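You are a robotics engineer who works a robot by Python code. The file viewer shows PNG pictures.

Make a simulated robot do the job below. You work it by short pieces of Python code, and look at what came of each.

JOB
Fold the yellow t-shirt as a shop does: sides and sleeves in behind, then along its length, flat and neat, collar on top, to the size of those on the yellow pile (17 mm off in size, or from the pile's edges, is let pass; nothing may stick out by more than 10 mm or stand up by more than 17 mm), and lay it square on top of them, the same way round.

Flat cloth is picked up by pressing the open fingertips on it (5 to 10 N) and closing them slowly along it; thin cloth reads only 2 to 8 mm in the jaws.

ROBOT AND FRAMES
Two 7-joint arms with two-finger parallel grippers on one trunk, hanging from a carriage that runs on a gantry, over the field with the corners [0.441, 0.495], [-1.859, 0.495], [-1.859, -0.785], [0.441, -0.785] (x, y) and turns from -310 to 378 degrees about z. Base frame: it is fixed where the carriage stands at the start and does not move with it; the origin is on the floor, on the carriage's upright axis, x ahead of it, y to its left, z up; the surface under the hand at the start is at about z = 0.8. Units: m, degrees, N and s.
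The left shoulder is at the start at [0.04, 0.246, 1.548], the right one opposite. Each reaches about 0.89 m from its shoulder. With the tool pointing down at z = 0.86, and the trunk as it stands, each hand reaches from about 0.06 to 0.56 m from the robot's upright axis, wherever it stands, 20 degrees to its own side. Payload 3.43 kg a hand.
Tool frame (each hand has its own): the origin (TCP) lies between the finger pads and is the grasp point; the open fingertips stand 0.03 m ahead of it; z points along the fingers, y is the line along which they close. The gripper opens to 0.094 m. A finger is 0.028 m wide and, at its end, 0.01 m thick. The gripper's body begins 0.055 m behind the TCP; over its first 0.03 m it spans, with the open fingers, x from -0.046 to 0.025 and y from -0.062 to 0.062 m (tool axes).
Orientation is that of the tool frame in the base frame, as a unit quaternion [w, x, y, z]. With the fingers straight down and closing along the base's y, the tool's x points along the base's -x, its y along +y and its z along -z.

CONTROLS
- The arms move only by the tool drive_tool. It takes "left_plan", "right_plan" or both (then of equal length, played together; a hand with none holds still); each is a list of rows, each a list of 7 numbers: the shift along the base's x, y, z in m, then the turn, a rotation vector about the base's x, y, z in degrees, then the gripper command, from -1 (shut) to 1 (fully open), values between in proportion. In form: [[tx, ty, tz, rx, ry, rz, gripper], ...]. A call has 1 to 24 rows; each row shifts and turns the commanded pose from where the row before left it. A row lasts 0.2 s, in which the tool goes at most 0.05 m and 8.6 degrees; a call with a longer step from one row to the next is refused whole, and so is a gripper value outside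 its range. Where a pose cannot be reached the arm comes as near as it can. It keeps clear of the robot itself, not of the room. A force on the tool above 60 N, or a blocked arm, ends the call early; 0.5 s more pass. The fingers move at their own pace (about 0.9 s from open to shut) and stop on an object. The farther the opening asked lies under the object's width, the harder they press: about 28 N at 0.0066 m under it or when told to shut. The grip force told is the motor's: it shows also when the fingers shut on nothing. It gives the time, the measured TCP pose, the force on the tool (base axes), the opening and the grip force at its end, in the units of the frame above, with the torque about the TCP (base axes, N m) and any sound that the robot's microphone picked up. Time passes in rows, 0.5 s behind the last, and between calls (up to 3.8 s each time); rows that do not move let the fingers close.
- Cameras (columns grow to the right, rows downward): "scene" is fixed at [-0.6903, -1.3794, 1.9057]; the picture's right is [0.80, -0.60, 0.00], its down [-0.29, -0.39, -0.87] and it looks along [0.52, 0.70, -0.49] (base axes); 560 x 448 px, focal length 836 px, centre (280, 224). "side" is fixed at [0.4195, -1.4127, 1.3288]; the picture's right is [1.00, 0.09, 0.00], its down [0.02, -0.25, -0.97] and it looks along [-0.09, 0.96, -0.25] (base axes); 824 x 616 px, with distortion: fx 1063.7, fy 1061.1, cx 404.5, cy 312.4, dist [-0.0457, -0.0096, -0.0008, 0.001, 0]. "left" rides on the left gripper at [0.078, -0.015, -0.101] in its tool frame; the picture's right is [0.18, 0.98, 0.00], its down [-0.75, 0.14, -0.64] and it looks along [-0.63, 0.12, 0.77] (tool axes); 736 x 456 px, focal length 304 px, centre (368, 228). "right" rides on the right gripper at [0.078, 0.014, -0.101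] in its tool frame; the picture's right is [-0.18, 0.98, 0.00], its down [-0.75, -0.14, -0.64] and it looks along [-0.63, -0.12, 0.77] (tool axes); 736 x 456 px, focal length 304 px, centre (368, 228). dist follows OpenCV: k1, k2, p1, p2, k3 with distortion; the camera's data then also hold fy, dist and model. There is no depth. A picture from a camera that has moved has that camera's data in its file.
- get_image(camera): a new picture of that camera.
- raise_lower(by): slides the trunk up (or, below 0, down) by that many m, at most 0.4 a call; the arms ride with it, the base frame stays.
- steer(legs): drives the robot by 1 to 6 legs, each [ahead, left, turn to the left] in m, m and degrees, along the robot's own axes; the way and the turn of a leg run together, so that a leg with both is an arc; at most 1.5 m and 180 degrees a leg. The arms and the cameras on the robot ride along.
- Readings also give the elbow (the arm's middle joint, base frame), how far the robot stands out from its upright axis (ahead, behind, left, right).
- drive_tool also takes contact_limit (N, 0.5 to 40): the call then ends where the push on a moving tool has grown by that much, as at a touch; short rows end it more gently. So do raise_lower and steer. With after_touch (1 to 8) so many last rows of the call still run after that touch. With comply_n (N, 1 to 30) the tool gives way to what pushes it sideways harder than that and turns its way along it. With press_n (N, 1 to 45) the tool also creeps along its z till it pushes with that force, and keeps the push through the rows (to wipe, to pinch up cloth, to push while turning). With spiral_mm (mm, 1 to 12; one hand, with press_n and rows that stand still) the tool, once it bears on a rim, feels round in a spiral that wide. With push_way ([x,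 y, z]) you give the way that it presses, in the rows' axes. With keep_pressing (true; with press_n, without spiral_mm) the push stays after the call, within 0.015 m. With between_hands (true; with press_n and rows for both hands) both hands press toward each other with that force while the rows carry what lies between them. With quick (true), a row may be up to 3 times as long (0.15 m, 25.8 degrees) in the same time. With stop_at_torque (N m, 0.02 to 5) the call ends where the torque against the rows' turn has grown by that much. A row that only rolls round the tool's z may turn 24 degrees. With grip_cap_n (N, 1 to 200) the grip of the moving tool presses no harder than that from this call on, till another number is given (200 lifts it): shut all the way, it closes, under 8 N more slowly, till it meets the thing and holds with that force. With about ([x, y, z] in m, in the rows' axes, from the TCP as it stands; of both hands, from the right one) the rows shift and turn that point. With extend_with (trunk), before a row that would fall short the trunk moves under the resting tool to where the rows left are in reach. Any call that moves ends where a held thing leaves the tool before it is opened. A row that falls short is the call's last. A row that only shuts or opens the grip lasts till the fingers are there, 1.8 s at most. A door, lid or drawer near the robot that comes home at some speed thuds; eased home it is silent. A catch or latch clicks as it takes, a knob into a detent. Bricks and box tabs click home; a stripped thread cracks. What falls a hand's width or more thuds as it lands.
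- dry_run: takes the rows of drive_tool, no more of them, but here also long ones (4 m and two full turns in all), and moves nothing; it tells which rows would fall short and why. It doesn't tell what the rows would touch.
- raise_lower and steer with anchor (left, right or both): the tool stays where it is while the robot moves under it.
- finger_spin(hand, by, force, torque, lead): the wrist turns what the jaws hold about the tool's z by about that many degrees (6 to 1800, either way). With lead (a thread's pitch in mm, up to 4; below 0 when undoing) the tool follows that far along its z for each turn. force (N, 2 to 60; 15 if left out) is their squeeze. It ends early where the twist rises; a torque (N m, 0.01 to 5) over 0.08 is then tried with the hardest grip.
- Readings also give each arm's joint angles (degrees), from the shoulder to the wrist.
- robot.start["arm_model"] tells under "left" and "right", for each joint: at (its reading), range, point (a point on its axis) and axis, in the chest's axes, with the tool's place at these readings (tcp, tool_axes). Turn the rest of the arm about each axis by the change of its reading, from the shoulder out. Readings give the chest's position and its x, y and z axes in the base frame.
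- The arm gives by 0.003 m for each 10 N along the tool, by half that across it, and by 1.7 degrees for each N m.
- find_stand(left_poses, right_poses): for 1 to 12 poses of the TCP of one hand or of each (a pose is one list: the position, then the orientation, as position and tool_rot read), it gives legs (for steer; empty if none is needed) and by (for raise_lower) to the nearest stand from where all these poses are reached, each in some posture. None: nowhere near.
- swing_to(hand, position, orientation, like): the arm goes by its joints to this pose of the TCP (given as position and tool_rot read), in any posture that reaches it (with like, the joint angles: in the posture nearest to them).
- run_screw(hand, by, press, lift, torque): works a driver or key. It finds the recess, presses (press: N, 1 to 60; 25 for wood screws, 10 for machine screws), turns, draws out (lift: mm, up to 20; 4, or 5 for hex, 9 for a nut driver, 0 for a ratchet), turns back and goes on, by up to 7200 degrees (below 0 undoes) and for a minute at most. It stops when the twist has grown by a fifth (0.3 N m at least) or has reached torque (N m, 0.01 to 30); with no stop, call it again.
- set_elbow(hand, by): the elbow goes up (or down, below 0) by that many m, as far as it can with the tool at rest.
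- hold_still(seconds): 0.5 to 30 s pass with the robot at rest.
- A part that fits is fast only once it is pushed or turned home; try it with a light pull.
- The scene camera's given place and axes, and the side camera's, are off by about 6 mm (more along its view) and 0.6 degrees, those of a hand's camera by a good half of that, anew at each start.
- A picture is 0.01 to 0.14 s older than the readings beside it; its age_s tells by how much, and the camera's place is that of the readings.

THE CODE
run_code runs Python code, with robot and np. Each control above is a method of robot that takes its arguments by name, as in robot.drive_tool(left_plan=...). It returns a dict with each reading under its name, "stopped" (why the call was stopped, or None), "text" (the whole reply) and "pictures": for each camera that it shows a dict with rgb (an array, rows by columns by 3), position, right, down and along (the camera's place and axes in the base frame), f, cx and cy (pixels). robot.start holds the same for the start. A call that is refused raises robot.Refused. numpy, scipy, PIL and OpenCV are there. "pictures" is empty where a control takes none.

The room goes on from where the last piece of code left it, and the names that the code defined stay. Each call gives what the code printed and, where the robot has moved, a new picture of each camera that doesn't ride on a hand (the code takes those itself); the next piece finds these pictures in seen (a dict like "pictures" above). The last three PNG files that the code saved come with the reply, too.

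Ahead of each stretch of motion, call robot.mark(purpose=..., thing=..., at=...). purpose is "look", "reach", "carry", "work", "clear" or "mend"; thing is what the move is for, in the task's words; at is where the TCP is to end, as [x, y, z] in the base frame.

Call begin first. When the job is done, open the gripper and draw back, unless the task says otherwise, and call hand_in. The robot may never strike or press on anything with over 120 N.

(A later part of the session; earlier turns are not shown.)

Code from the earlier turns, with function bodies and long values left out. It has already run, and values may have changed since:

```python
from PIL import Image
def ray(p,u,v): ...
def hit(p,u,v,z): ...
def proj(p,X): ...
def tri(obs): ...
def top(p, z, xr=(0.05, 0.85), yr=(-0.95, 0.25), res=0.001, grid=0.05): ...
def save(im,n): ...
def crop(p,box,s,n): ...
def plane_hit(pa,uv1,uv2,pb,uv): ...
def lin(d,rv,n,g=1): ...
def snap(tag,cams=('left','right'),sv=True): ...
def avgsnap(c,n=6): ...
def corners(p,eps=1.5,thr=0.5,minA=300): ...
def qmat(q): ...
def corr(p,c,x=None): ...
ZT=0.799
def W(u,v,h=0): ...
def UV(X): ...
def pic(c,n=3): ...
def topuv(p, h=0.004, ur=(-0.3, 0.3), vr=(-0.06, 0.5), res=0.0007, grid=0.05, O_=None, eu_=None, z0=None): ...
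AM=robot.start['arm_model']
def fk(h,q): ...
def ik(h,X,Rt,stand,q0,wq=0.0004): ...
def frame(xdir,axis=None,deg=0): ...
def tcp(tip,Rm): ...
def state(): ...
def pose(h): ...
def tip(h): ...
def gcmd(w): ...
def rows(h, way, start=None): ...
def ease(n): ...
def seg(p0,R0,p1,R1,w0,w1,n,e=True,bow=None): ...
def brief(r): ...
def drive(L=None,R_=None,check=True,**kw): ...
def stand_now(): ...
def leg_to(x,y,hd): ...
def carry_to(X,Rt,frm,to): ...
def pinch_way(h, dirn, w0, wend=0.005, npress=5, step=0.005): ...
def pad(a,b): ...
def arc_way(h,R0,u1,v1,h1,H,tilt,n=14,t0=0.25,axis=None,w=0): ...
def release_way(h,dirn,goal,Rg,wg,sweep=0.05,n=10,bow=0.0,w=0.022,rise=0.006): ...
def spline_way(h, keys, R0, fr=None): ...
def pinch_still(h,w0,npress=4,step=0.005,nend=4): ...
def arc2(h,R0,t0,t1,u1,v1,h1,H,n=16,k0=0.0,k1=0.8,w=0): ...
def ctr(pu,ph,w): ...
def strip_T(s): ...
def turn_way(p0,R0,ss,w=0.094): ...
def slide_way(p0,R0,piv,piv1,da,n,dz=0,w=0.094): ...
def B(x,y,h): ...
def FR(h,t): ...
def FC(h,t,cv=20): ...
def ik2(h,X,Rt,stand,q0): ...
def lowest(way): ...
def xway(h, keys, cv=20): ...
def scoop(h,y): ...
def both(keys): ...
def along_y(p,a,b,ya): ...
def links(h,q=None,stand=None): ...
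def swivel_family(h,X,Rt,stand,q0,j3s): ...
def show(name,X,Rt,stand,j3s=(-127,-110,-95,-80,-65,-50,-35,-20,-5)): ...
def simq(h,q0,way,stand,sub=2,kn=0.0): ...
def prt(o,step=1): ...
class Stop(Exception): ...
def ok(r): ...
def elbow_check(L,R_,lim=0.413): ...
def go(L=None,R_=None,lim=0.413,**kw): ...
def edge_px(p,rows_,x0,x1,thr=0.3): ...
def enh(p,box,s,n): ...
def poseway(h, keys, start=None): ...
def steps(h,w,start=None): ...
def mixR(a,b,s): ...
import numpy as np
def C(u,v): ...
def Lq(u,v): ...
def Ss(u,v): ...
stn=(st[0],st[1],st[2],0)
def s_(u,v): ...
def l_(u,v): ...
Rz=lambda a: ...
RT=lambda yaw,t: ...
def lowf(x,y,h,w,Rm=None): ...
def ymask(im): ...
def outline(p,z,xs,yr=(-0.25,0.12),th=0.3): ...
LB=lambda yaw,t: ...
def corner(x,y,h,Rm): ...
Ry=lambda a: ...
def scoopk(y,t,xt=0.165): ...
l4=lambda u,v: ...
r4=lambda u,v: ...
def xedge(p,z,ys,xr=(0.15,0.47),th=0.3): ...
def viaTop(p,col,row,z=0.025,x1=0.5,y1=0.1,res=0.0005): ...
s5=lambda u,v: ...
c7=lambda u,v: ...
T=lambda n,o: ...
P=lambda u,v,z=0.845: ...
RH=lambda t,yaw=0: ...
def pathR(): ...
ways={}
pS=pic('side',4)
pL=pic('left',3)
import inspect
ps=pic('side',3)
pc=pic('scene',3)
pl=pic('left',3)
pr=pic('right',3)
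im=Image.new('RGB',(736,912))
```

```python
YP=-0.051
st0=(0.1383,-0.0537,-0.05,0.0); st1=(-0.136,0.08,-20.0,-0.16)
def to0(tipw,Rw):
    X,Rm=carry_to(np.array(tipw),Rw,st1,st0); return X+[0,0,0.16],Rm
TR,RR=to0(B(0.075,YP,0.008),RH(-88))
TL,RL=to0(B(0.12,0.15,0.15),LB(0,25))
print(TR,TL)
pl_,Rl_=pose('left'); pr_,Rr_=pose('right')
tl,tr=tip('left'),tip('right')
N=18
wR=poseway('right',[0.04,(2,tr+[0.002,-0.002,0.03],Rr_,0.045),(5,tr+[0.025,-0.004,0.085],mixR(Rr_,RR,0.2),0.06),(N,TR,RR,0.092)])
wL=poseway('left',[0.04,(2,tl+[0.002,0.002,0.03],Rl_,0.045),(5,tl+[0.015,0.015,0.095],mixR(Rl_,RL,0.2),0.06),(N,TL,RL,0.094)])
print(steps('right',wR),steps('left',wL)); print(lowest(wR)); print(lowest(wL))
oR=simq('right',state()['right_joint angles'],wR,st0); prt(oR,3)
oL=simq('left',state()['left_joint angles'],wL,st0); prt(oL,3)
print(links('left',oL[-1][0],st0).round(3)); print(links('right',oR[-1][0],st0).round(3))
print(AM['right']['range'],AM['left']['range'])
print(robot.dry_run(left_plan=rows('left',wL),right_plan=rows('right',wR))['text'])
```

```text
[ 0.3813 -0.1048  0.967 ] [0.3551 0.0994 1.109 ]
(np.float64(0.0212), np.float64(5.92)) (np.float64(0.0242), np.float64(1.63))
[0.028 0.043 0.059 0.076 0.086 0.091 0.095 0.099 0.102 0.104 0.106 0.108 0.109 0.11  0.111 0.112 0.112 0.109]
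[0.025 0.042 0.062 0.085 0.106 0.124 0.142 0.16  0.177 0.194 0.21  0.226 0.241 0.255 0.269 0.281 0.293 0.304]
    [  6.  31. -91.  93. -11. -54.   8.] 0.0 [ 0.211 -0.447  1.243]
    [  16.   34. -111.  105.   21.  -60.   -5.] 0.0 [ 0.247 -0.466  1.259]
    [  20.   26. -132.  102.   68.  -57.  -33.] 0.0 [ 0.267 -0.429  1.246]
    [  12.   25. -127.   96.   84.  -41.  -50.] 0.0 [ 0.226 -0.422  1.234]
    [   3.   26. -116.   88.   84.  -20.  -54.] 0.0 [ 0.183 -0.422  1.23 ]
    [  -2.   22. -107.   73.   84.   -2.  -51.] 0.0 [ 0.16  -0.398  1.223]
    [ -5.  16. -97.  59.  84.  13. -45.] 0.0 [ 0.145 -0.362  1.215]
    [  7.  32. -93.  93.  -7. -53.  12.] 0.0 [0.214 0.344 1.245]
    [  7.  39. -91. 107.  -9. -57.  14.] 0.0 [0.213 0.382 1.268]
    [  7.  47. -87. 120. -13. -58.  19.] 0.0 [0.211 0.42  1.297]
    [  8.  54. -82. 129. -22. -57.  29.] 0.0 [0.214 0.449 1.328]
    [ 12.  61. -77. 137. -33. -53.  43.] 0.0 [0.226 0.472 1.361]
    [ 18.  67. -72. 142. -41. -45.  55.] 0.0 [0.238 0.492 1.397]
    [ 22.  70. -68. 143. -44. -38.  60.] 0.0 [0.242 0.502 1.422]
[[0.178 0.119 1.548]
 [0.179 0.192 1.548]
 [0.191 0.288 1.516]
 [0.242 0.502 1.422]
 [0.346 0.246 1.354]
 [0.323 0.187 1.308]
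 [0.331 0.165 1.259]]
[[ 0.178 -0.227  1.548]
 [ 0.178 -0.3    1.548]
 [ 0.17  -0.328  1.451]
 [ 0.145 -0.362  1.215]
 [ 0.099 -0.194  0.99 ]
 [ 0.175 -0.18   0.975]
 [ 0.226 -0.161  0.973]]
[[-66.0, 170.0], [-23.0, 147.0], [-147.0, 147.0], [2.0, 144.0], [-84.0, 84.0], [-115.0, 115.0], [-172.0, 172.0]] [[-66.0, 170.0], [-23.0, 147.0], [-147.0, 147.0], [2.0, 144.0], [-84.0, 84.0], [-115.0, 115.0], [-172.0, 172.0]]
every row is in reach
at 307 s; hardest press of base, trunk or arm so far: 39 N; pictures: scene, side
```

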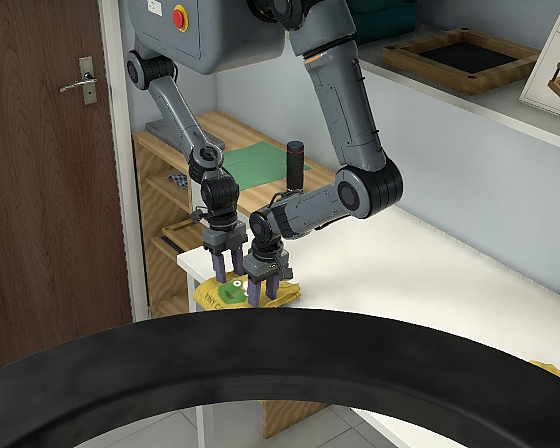

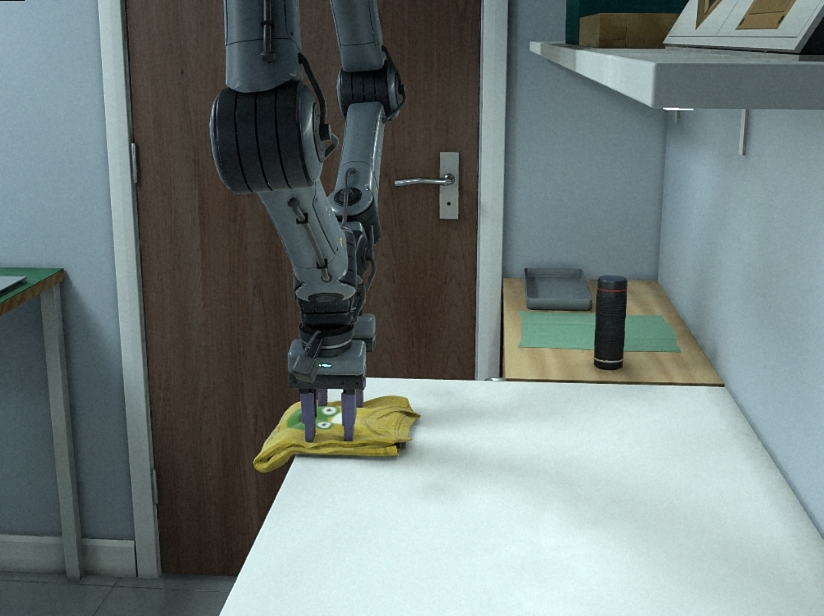

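```python
TL,RL=to0(B(0.14,0.16,0.10),LB(0,25))
N=16
wR=poseway('right',[0.04,(2,tr+[0.002,-0.002,0.03],Rr_,0.045),(5,tr+[0.03,-0.004,0.085],mixR(Rr_,RR,0.22),0.06),(N,TR,RR,0.092)])
wL=poseway('left',[0.04,(2,tl+[0.002,0.002,0.03],Rl_,0.045),(5,tl+[0.02,0.015,0.09],mixR(Rl_,RL,0.22),0.06),(N,TL,RL,0.094)])
print(steps('right',wR),steps('left',wL)); print(lowest(wR)); print(lowest(wL))
oR=simq('right',state()['right_joint angles'],wR,st0); prt(oR,5)
oL=simq('left',state()['left_joint angles'],wL,st0); prt(oL,5)
# scoop, lift
s0=(tcp(B(0.075,YP,0.008),RH(-88)),RH(-88))
w2=poseway('right',[0.092,(4,B(0.165,YP,0.006),RH(-88),0.09),(10,B(0.156,YP,0.008),RH(-88),0.01),(16,B(0.18,YP,0.09),RH(-88),0),(22,B(0.25,YP,0.21),RH(-88),0)],start=s0)
o2=simq('right',oR[-1][0],w2,st1); print('scoop/lift'); prt(o2,3)
w3=poseway('right',[0,(6,B(0.18,YP,0.12),RH(-82),0),(12,B(0.16,YP,0.072),RH(-78),0),(18,B(0.07,YP,0.09),RH(-78),0.03)],start=w2[-1][:2])
o3=simq('right',o2[-1][0],w3,st1); print('land'); prt(o3,3)
sL=(tcp(B(0.14,0.16,0.10),LB(0,25)),LB(0,25))
w4=poseway('left',[0.094,(6,B(0.22,0.12,0.17),LB(0,25),0.094),(12,B(0.23,YP,0.11),LB(0,8),0.094),(14,B(0.23,YP,0.07),LB(0,8),0.094)],start=sL)
o4=simq('left',oL[-1][0],w4,st1); print('left'); prt(o4,2)
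stp=(0.047,-0.715,-5.2,-0.16)
for q,e,E in o4[::2]: print(links('left',q,stp)[3:].round(3).tolist())
```

```text
(np.float64(0.0214), np.float64(6.51)) (np.float64(0.0232), np.float64(1.79))
[0.028 0.043 0.059 0.075 0.085 0.09  0.095 0.099 0.102 0.105 0.108 0.11  0.111 0.112 0.112 0.109]
[0.026 0.042 0.061 0.082 0.101 0.117 0.134 0.149 0.165 0.18  0.194 0.208 0.221 0.233 0.244 0.254]
    [  6.  31. -91.  93. -11. -54.   8.] 0.0 [ 0.211 -0.447  1.243]
    [  20.   28. -129.  103.   61.  -58.  -28.] 0.0 [ 0.267 -0.437  1.25 ]
    [   6.   26. -119.   90.   84.  -26.  -54.] 0.0 [ 0.194 -0.423  1.231]
    [ -5.  16. -97.  59.  84.  13. -45.] 0.0 [ 0.145 -0.362  1.215]
    [ -5.  16. -97.  59.  84.  13. -45.] 0.0 [ 0.145 -0.362  1.215]
    [  7.  32. -93.  93.  -7. -53.  12.] 0.0 [0.214 0.344 1.245]
    [  7.  45. -88. 114. -12. -57.  18.] 0.0 [0.213 0.408 1.287]
    [ 11.  57. -79. 129. -25. -51.  33.] 0.0 [0.222 0.462 1.345]
    [ 19.  70. -71. 134. -35. -34.  48.] 0.0 [0.235 0.5   1.414]
    [ 19.  70. -71. 134. -35. -34.  48.] 0.0 [0.235 0.5   1.414]
scoop/lift
    [ -2.  15. -96.  58.  81.  11. -45.] 0.0 [-0.217 -0.212  1.053]
    [  2.  12. -94.  56.  76.   9. -45.] 0.0 [-0.186 -0.207  1.05 ]
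    [  2.  12. -94.  56.  77.   9. -45.] 0.0 [-0.188 -0.208  1.051]
    [  2.  13. -94.  57.  77.   9. -45.] 0.0 [-0.191 -0.21   1.051]
    [  4.  17. -96.  68.  77.   6. -51.] 0.0 [-0.188 -0.238  1.056]
    [  8.  23. -98.  84.  76.   0. -60.] 0.0 [-0.18  -0.274  1.066]
    [ 12.  26. -98.  96.  74.  -5. -68.] 0.0 [-0.164 -0.297  1.075]
    [ 18.  26. -96. 107.  72. -13. -75.] 0.0 [-0.137 -0.313  1.085]
    [ 18.  26. -96. 107.  72. -13. -75.] 0.0 [-0.137 -0.313  1.085]
land
    [ 16.  27. -97. 105.  72. -12. -74.] 0.0 [-0.148 -0.311  1.083]
    [ 12.  27. -99. 101.  74.  -9. -71.] 0.0 [-0.171 -0.306  1.078]
    [  9.  27. -99.  96.  74.  -8. -68.] 0.0 [-0.183 -0.299  1.075]
    [  8.  26. -99.  92.  73.  -8. -64.] 0.0 [-0.187 -0.291  1.072]
    [   7.   26. -100.   92.   73.   -8.  -64.] 0.0 [-0.195 -0.292  1.073]
    [   3.   29. -102.   95.   77.   -5.  -67.] 0.0 [-0.218 -0.297  1.076]
    [   0.   31. -104.   98.   81.   -2.  -69.] 0.0 [-0.239 -0.303  1.082]
left
    [ 23.  71. -68. 135. -41. -32.  54.] 0.0 [0.152 0.567 1.264]
    [ 30.  69. -65. 135. -51. -27.  63.] 0.0 [0.169 0.558 1.268]
    [ 35.  66. -63. 133. -58. -25.  68.] 0.0 [0.187 0.541 1.261]
    [ 40.  57. -65. 130. -67. -28.  75.] 0.0 [0.214 0.499 1.236]
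    [ 48.  37. -70. 118. -79. -33.  86.] 0.0 [0.255 0.394 1.203]
    [ 52.  22. -75. 101. -83. -35.  89.] 0.0 [0.265 0.298 1.193]
    [ 51.  17. -78.  93. -81. -36.  86.] 0.0 [0.259 0.275 1.186]
    [ 50.  17. -79.  90. -77. -37.  82.] 0.0 [0.253 0.277 1.179]
[[0.201, -0.17, 1.264], [0.308, -0.417, 1.169], [0.288, -0.474, 1.119], [0.294, -0.496, 1.069]]
[[0.22, -0.175, 1.268], [0.343, -0.425, 1.206], [0.323, -0.475, 1.15], [0.329, -0.498, 1.1]]
[[0.241, -0.187, 1.261], [0.368, -0.439, 1.225], [0.349, -0.487, 1.166], [0.355, -0.509, 1.116]]
[[0.279, -0.221, 1.236], [0.393, -0.481, 1.231], [0.368, -0.524, 1.17], [0.373, -0.544, 1.119]]
[[0.344, -0.312, 1.203], [0.431, -0.582, 1.223], [0.396, -0.614, 1.161], [0.4, -0.629, 1.108]]
[[0.379, -0.401, 1.193], [0.461, -0.674, 1.202], [0.421, -0.697, 1.139], [0.423, -0.707, 1.085]]
[[0.379, -0.425, 1.186], [0.468, -0.695, 1.171], [0.427, -0.718, 1.109], [0.429, -0.726, 1.054]]
at 307 s; hardest press of base, trunk or arm so far: 39 N; pictures: none, as the robot has not moved
```

```python
robot.mark(purpose="reach",thing="folded yellow t-shirt",at=[0.135,-0.051,0.807])
r=go(wL,wR)
ps=pic('side',2); crop(ps,(160,330,500,560),3,'a.png')
```

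```text
sim left elbow x max 0.235 j2 min 31.7 err 0.0 end [ 19.  70. -71. 133. -35. -34.  48.]
  sim right elbow x max 0.266 j2 min 15.7 err 0.0 end [ -5.  16. -97.  58.  84.  13. -45.]
t 310.5 stopped None
  left tip uvh [-0.0209  0.4278  0.2597] tcp [0.366, 0.1274, 1.0859] F [-2.0, 0.5, -0.7] open 0.0939 grip 0.1 q [16.4, 69.5, -68.0, 133.3, -35.4, -34.1, 48.1]
  right tip uvh [-0.0388  0.2072  0.1678] tcp [0.3534, -0.1158, 0.9678] F [1.0, 2.9, -2.9] open 0.0918 grip 0.0 q [-5.2, 15.6, -96.1, 58.2, 83.7, 13.6, -45.2]
  stand [0.138, -0.0559, -0.1] [0.1381, -0.0538, 1.5486]
  > left joints allow a turn about the tool's z of: [220.0, -120.0]
  > right joints allow a turn about the tool's z of: [290.0, -120.0]
  > hardest press of base, trunk or arm so far: 39 N
  > stops so far: 4, the hardest at 80 N
  elbows [0.231, 0.5, 1.412] [0.144, -0.361, 1.216]
at 310 s; hardest press of base, trunk or arm so far: 39 N; pictures: scene, side, a.png
```

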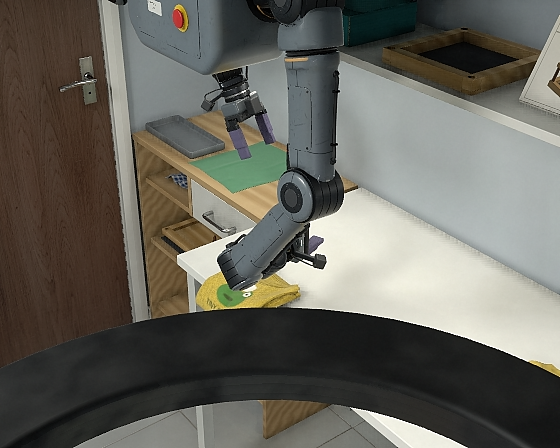

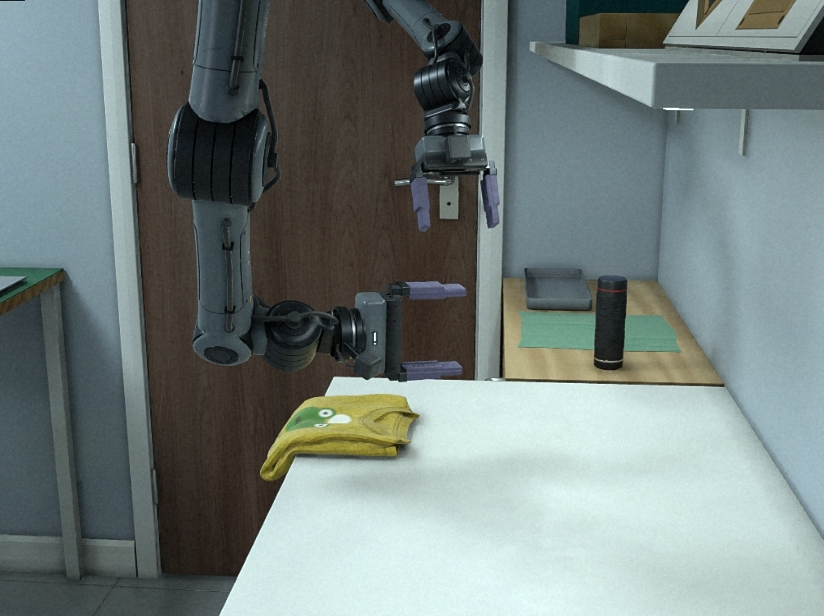

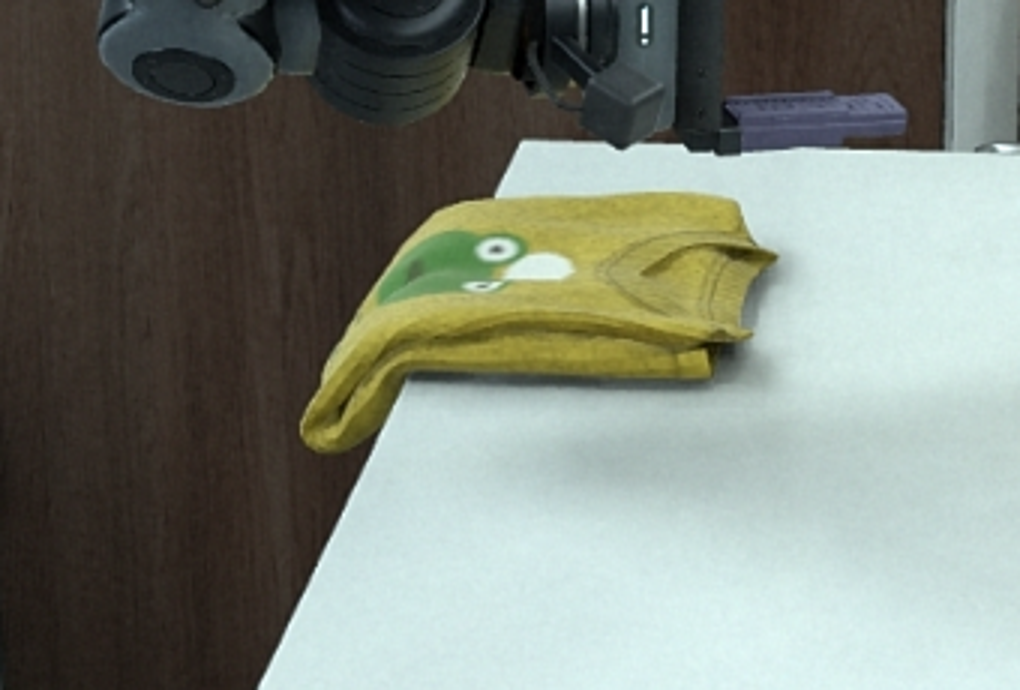

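```python
lg=leg_to(-0.136,0.08,-20.0); print(lg)
r=ok(robot.steer(legs=[lg]))
print(tip('right'),tip('left'))
assert tip('right')[0]<0.098
r=ok(robot.raise_lower(by=-0.17))
x_,y_,h_=stand_now(); stn=(x_,y_,h_,state()['chest position'][2]-1.548); print(stn,tip('right')-[0,0,ZT],tip('left')-[0,0,ZT])
ps=pic('side',3); pl=pic('left',3); pr=pic('right',3)
crop(ps,(120,330,460,560),3,'a.png')
im=Image.new('RGB',(736,912)); im.paste(Image.fromarray(pl['rgb']),(0,0)); im.paste(Image.fromarray(pr['rgb']),(0,456)); im.save('b.png')
```

```text
[-0.2946939679710564, 0.08446434437041046, -19.948433812361092]
t 312.7 stopped None
  left tip uvh [-0.2403  0.5015  0.2595] tcp [0.1432, 0.1724, 1.0857] F [-1.7, 0.5, -0.1] open 0.0939 grip 0.0 q [16.3, 69.6, -68.1, 133.4, -35.3, -34.2, 48.0]
  right tip uvh [-0.3313  0.3     0.1676] tcp [0.0495, -0.0521, 0.9676] F [2.8, 4.0, -2.1] open 0.0918 grip 0.0 q [-5.2, 15.6, -96.1, 58.3, 83.7, 13.4, -45.3]
  stand [-0.1317, 0.0791, -19.6] [-0.1325, 0.0785, 1.5486]
  > hardest press of base, trunk or arm so far: 39 N
  > stops so far: 4, the hardest at 80 N
  elbows [0.142, 0.568, 1.412] [-0.231, -0.213, 1.216]
[ 0.0795 -0.052   0.9666] [0.1432 0.1597 1.0585]
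t 315.3 stopped None
  left tip uvh [-0.2403  0.5021  0.0903] tcp [0.1431, 0.1729, 0.9165] F [0.5, -0.3, 0.7] open 0.0939 grip 0.1 q [16.2, 69.7, -67.9, 133.5, -35.4, -34.2, 48.0]
  right tip uvh [-0.3317  0.3004 -0.0018] tcp [0.049, -0.0518, 0.7982] F [1.1, 4.7, -2.1] open 0.0918 grip 0.1 q [-5.1, 15.8, -96.4, 58.6, 83.7, 13.2, -45.4]
  stand [-0.1322, 0.0793, -19.6] [-0.1329, 0.0788, 1.3785]
  > hardest press of base, trunk or arm so far: 39 N
  > stops so far: 4, the hardest at 80 N
  elbows [0.141, 0.569, 1.243] [-0.231, -0.214, 1.046]
(-0.1329, 0.0788, np.float64(-19.815695708985242), -0.16949999999999998) [ 0.079  -0.0517 -0.0018] [0.1431 0.1602 0.0903]
at 315 s; hardest press of base, trunk or arm so far: 39 N; pictures: scene, side, a.png, b.png
```

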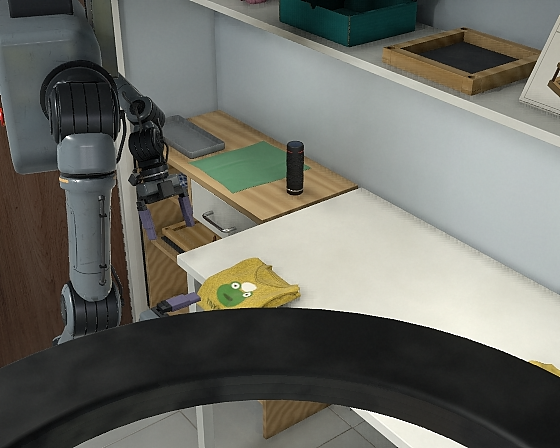

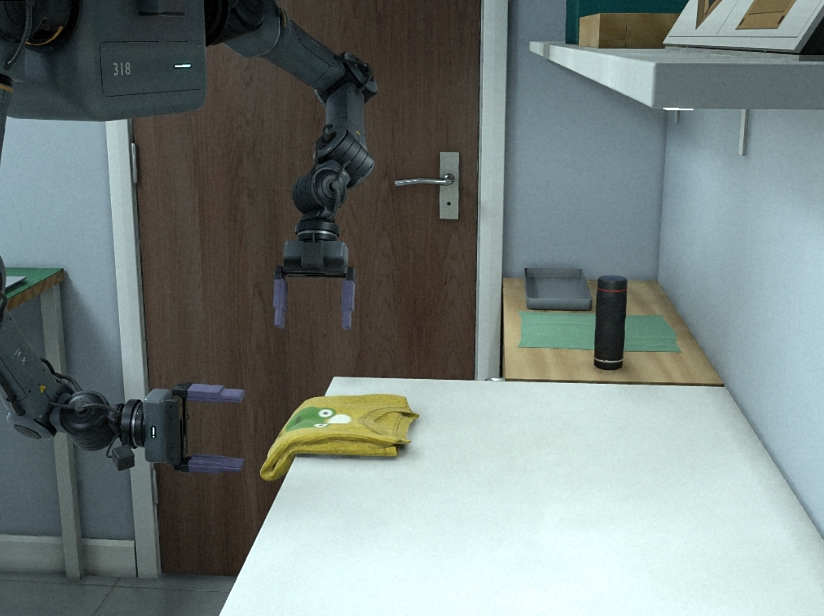

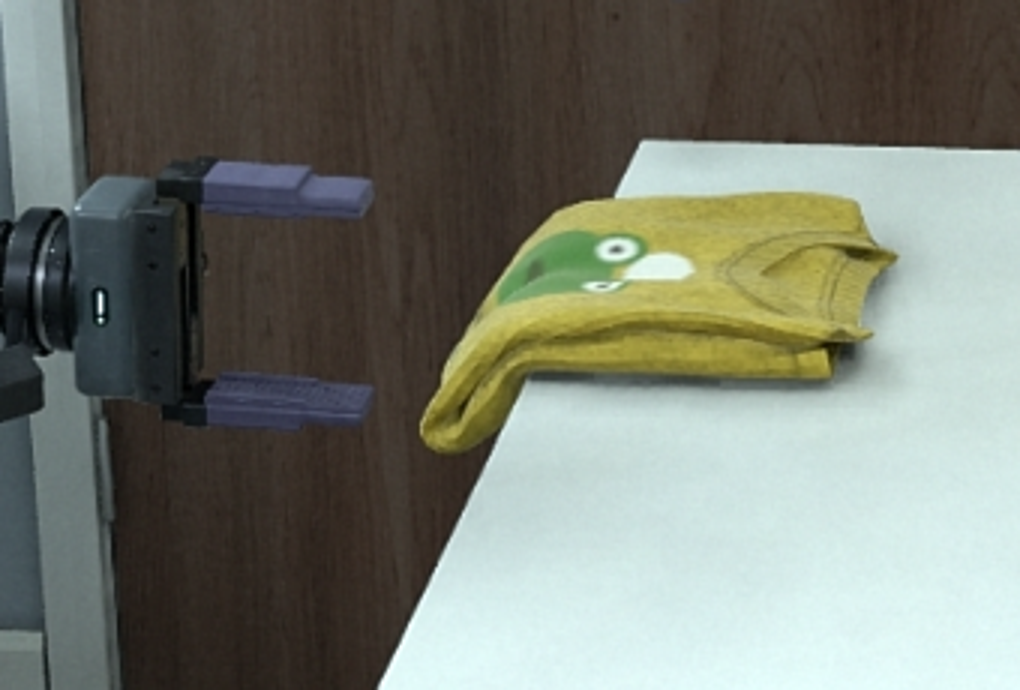

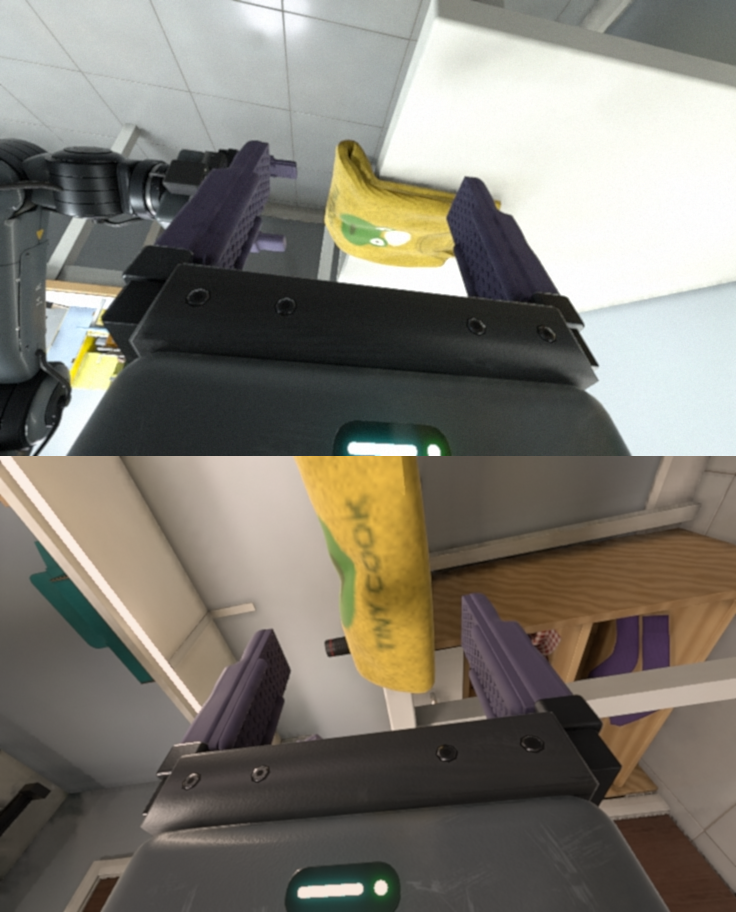

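```python
def hitp(p,u,v,ax,val):
    o=np.array(p['position']); d=ray(p,u,v); d=d[1] if isinstance(d,tuple) else d
    return o+d*(val-o[ax])/d[ax]
for nm,(u,v) in dict(bot=(265.7,481),back=(259.7,473),edge=(295.5,455),hem=(397,456),neck=(411,442),topbend=(285,436)).items(): print(nm,(hitp(ps,u,v,1,-0.14)-[0,0,ZT]).round(4))
for u,v in [(418,5),(428,100),(433,180),(431,232)]: print('r',(hitp(pr,u,v,0,0.127)-[0,0,ZT]).round(4))
for u,v in [(300,5),(335,120),(350,205)]: print('rtop',(hitp(pr,u,v,0,0.18)-[0,0,ZT]).round(4))
print(tri([(pl,348,142),(pr,428,234)]))
p_,R_=pose('right'); print(R_.round(3))
crop(pl,(280,100,540,300),4,'a.png')
```

```text
bot [ 0.1325 -0.14   -0.0352]
back [ 0.1249 -0.14   -0.0242]
edge [ 0.1731 -0.14    0.0027]
hem [ 0.305  -0.14    0.0055]
neck [ 0.323  -0.14    0.0253]
topbend [ 0.1602 -0.14    0.0286]
r [ 0.127  -0.1144 -0.0396]
r [ 0.127  -0.0689 -0.0419]
r [ 0.127  -0.0145 -0.0423]
r [ 0.127   0.0331 -0.0386]
rtop [ 0.18   -0.123   0.0244]
rtop [ 0.18   -0.0495  0.021 ]
rtop [0.18   0.0312 0.0272]
(array([0.1353, 0.041 , 0.7627]), [array([-0.6, -1.3]), array([-1.3, -1.1])])
[[ 0.004 -0.034  0.999]
 [-1.    -0.002  0.004]
 [ 0.002 -0.999 -0.034]]
at 315 s; hardest press of base, trunk or arm so far: 39 N; pictures: a.png
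```

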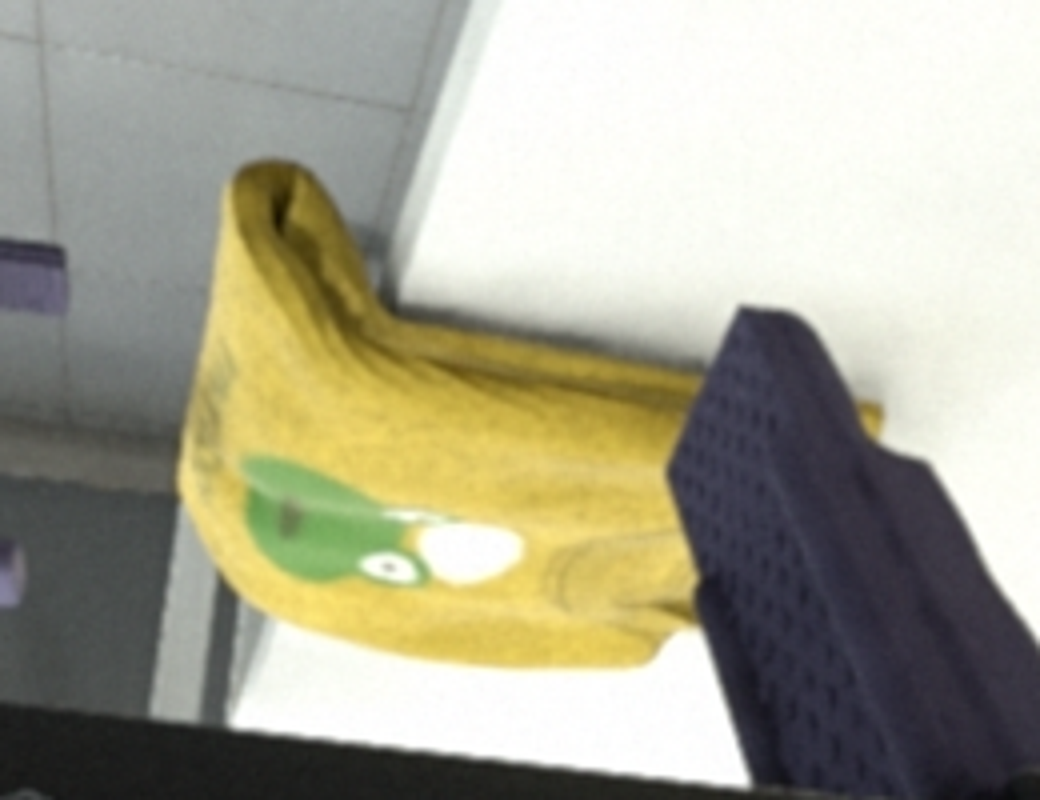

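```python
Rh=RH(-90); keys=[0.092]
for i,px,ph,w in [(2,0.112,-0.052,0.092),(5,0.164,-0.051,0.091),(7,0.160,-0.036,0.076),(9,0.154,-0.018,0.060),(11,0.157,-0.004,0.046),(13,0.165,0.001,0.036),(14,0.1655,0.001,0.028),(15,0.1655,0.001,0.020),(16,0.1655,0.001,0.012)]:
    keys.append((i,B(px,YP,ph+w/2),Rh,w))
wR=poseway('right',keys)
wR+= [(tcp(B(0.1655,YP,0.0065),Rh),Rh,0.0)]*3
print(steps('right',wR)); print(max((X+0.03*R[:,2])[0] for X,R,w in wR))
robot.mark(purpose="reach",thing="folded yellow t-shirt",at=[0.1355,-0.051,0.8055])
r=go(None,wR,grip_cap_n=12)
ps=pic('side',3); pl=pic('left',3); pr=pic('right',3)
crop(ps,(160,330,500,560),3,'a.png')
im=Image.new('RGB',(736,912)); im.paste(Image.fromarray(pl['rgb']),(0,0)); im.paste(Image.fromarray(pr['rgb']),(0,456)); im.save('b.png')
```

```text
(np.float64(0.0213), np.float64(0.98))
0.1655
  sim right elbow x max -0.183 j2 min 9.6 err 0.0 end [  2.  12. -94.  56.  78.  11. -45.]
t 322.2 stopped None
  left tip uvh [-0.2408  0.5019  0.0896] tcp [0.1426, 0.1727, 0.9158] F [0.7, -1.5, 1.3] open 0.0939 grip 0.1 q [16.2, 69.6, -67.9, 133.4, -35.4, -34.2, 48.0]
  right tip uvh [-0.2459  0.2895  0.0065] tcp [0.1355, -0.0512, 0.8056] F [1.7, 3.8, -1.4] open 0.0111 grip 10.4 q [-4.6, 12.8, -79.6, 61.2, 68.0, 21.1, -52.7]
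  stand [-0.1322, 0.0793, -19.6] [-0.133, 0.0787, 1.3784]
  > right joints allow a turn about the tool's z of: [290.0, -130.0]
  > hardest press of base, trunk or arm so far: 39 N
  > stops so far: 4, the hardest at 80 N
  elbows [0.141, 0.568, 1.242] [-0.214, -0.202, 1.042]
at 323 s; hardest press of base, trunk or arm so far: 39 N; pictures: scene, side, a.png, b.png
```

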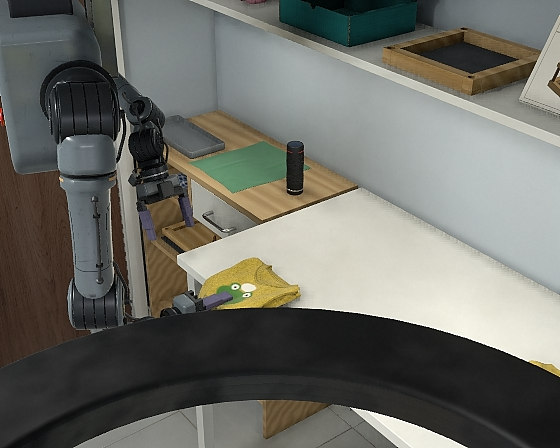

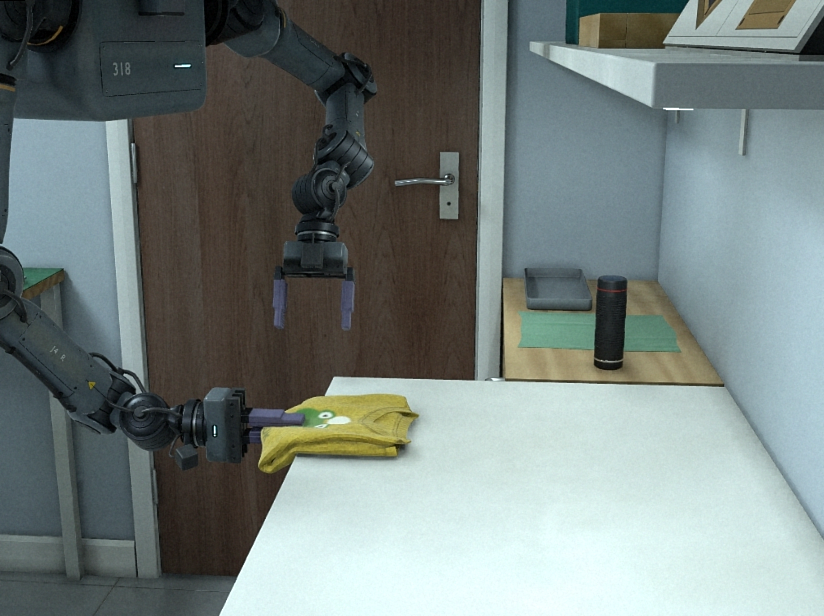

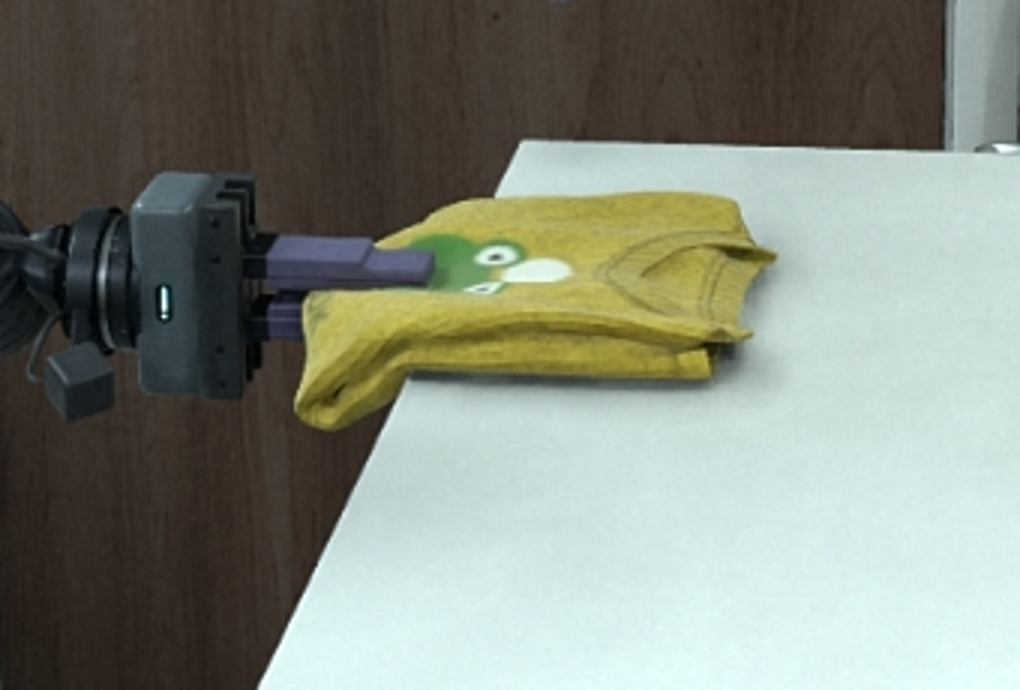

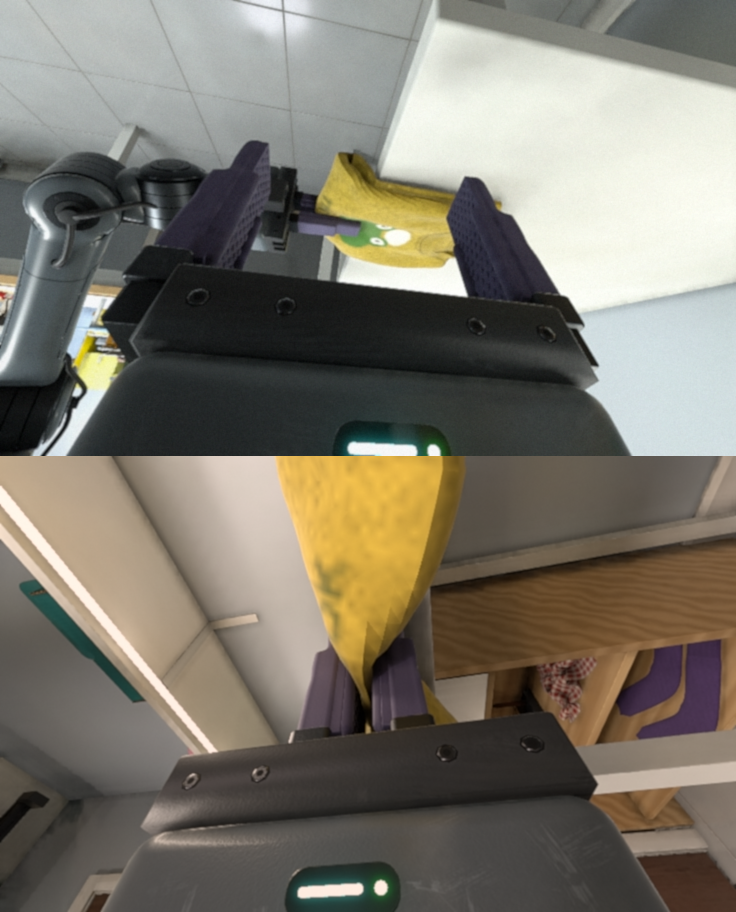

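```python
print('fold edge',(hitp(ps,261,429,1,-0.072)-[0,0,ZT]).round(4))
GRIP0=dict(tip=tip('right').copy(),R=pose('right')[1].copy(),ps=ps,pl=pl)
Rh=RH(-90)
wR=poseway('right',[0.0,(2,B(0.166,YP,0.022),Rh,0),(5,B(0.174,YP,0.065),Rh,0),(9,B(0.197,YP,0.13),Rh,0),(13,B(0.225,YP,0.195),Rh,0),(15,B(0.232,YP,0.212),Rh,0)])
wL=poseway('left',[0.094,(3,B(0.15,0.158,0.10),LB(0,25),0.094),(15,B(0.215,0.135,0.165),LB(0,22),0.094)])
print(steps('right',wR),steps('left',wL))
robot.mark(purpose="carry",thing="folded yellow t-shirt",at=[0.345,-0.772,0.87])
r=go(wL,wR)
ps=pic('side',3); pl=pic('left',3); pr=pic('right',3)
crop(ps,(160,200,500,500),3,'a.png')
im=Image.new('RGB',(736,912)); im.paste(Image.fromarray(pl['rgb']),(0,0)); im.paste(Image.fromarray(pr['rgb']),(0,456)); im.save('b.png')
pc=pic('scene',3); crop(pc,(160,160,360,340),5,'c.png')
```

```text
fold edge [ 0.1135 -0.072   0.0109]
(np.float64(0.0196), np.float64(0.08)) (np.float64(0.0107), np.float64(0.25))
  sim left elbow x max 0.194 j2 min 63.6 err 0.0 end [ 35.  64. -61. 134. -66. -26.  73.]
  sim right elbow x max -0.194 j2 min 13.9 err 0.0 end [  5.  28. -83. 111.  64.  -4. -81.]
t 327.9 stopped None
  left tip uvh [-0.1715  0.467   0.1654] tcp [0.2159, 0.1457, 0.9922] F [-2.6, -0.5, -1.8] open 0.0939 grip 0.0 q [35.0, 63.3, -60.0, 134.3, -66.1, -26.1, 73.2]
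  right tip uvh [-0.179   0.2807  0.2113] tcp [0.203, -0.0511, 1.0102] F [2.9, 5.0, -1.3] open 0.0111 grip 10.1 q [5.3, 27.6, -83.8, 110.5, 63.9, -4.4, -80.6]
  stand [-0.1322, 0.0793, -19.6] [-0.1329, 0.0787, 1.3787]
  > left joints allow a turn about the tool's z of: [240.0, -100.0]
  > right joints allow a turn about the tool's z of: [270.0, -90.0]
  > hardest press of base, trunk or arm so far: 39 N
  > stops so far: 4, the hardest at 80 N
  elbows [0.194, 0.531, 1.243] [-0.192, -0.299, 1.066]
at 329 s; hardest press of base, trunk or arm so far: 39 N; pictures: scene, side, a.png, b.png, c.png
```

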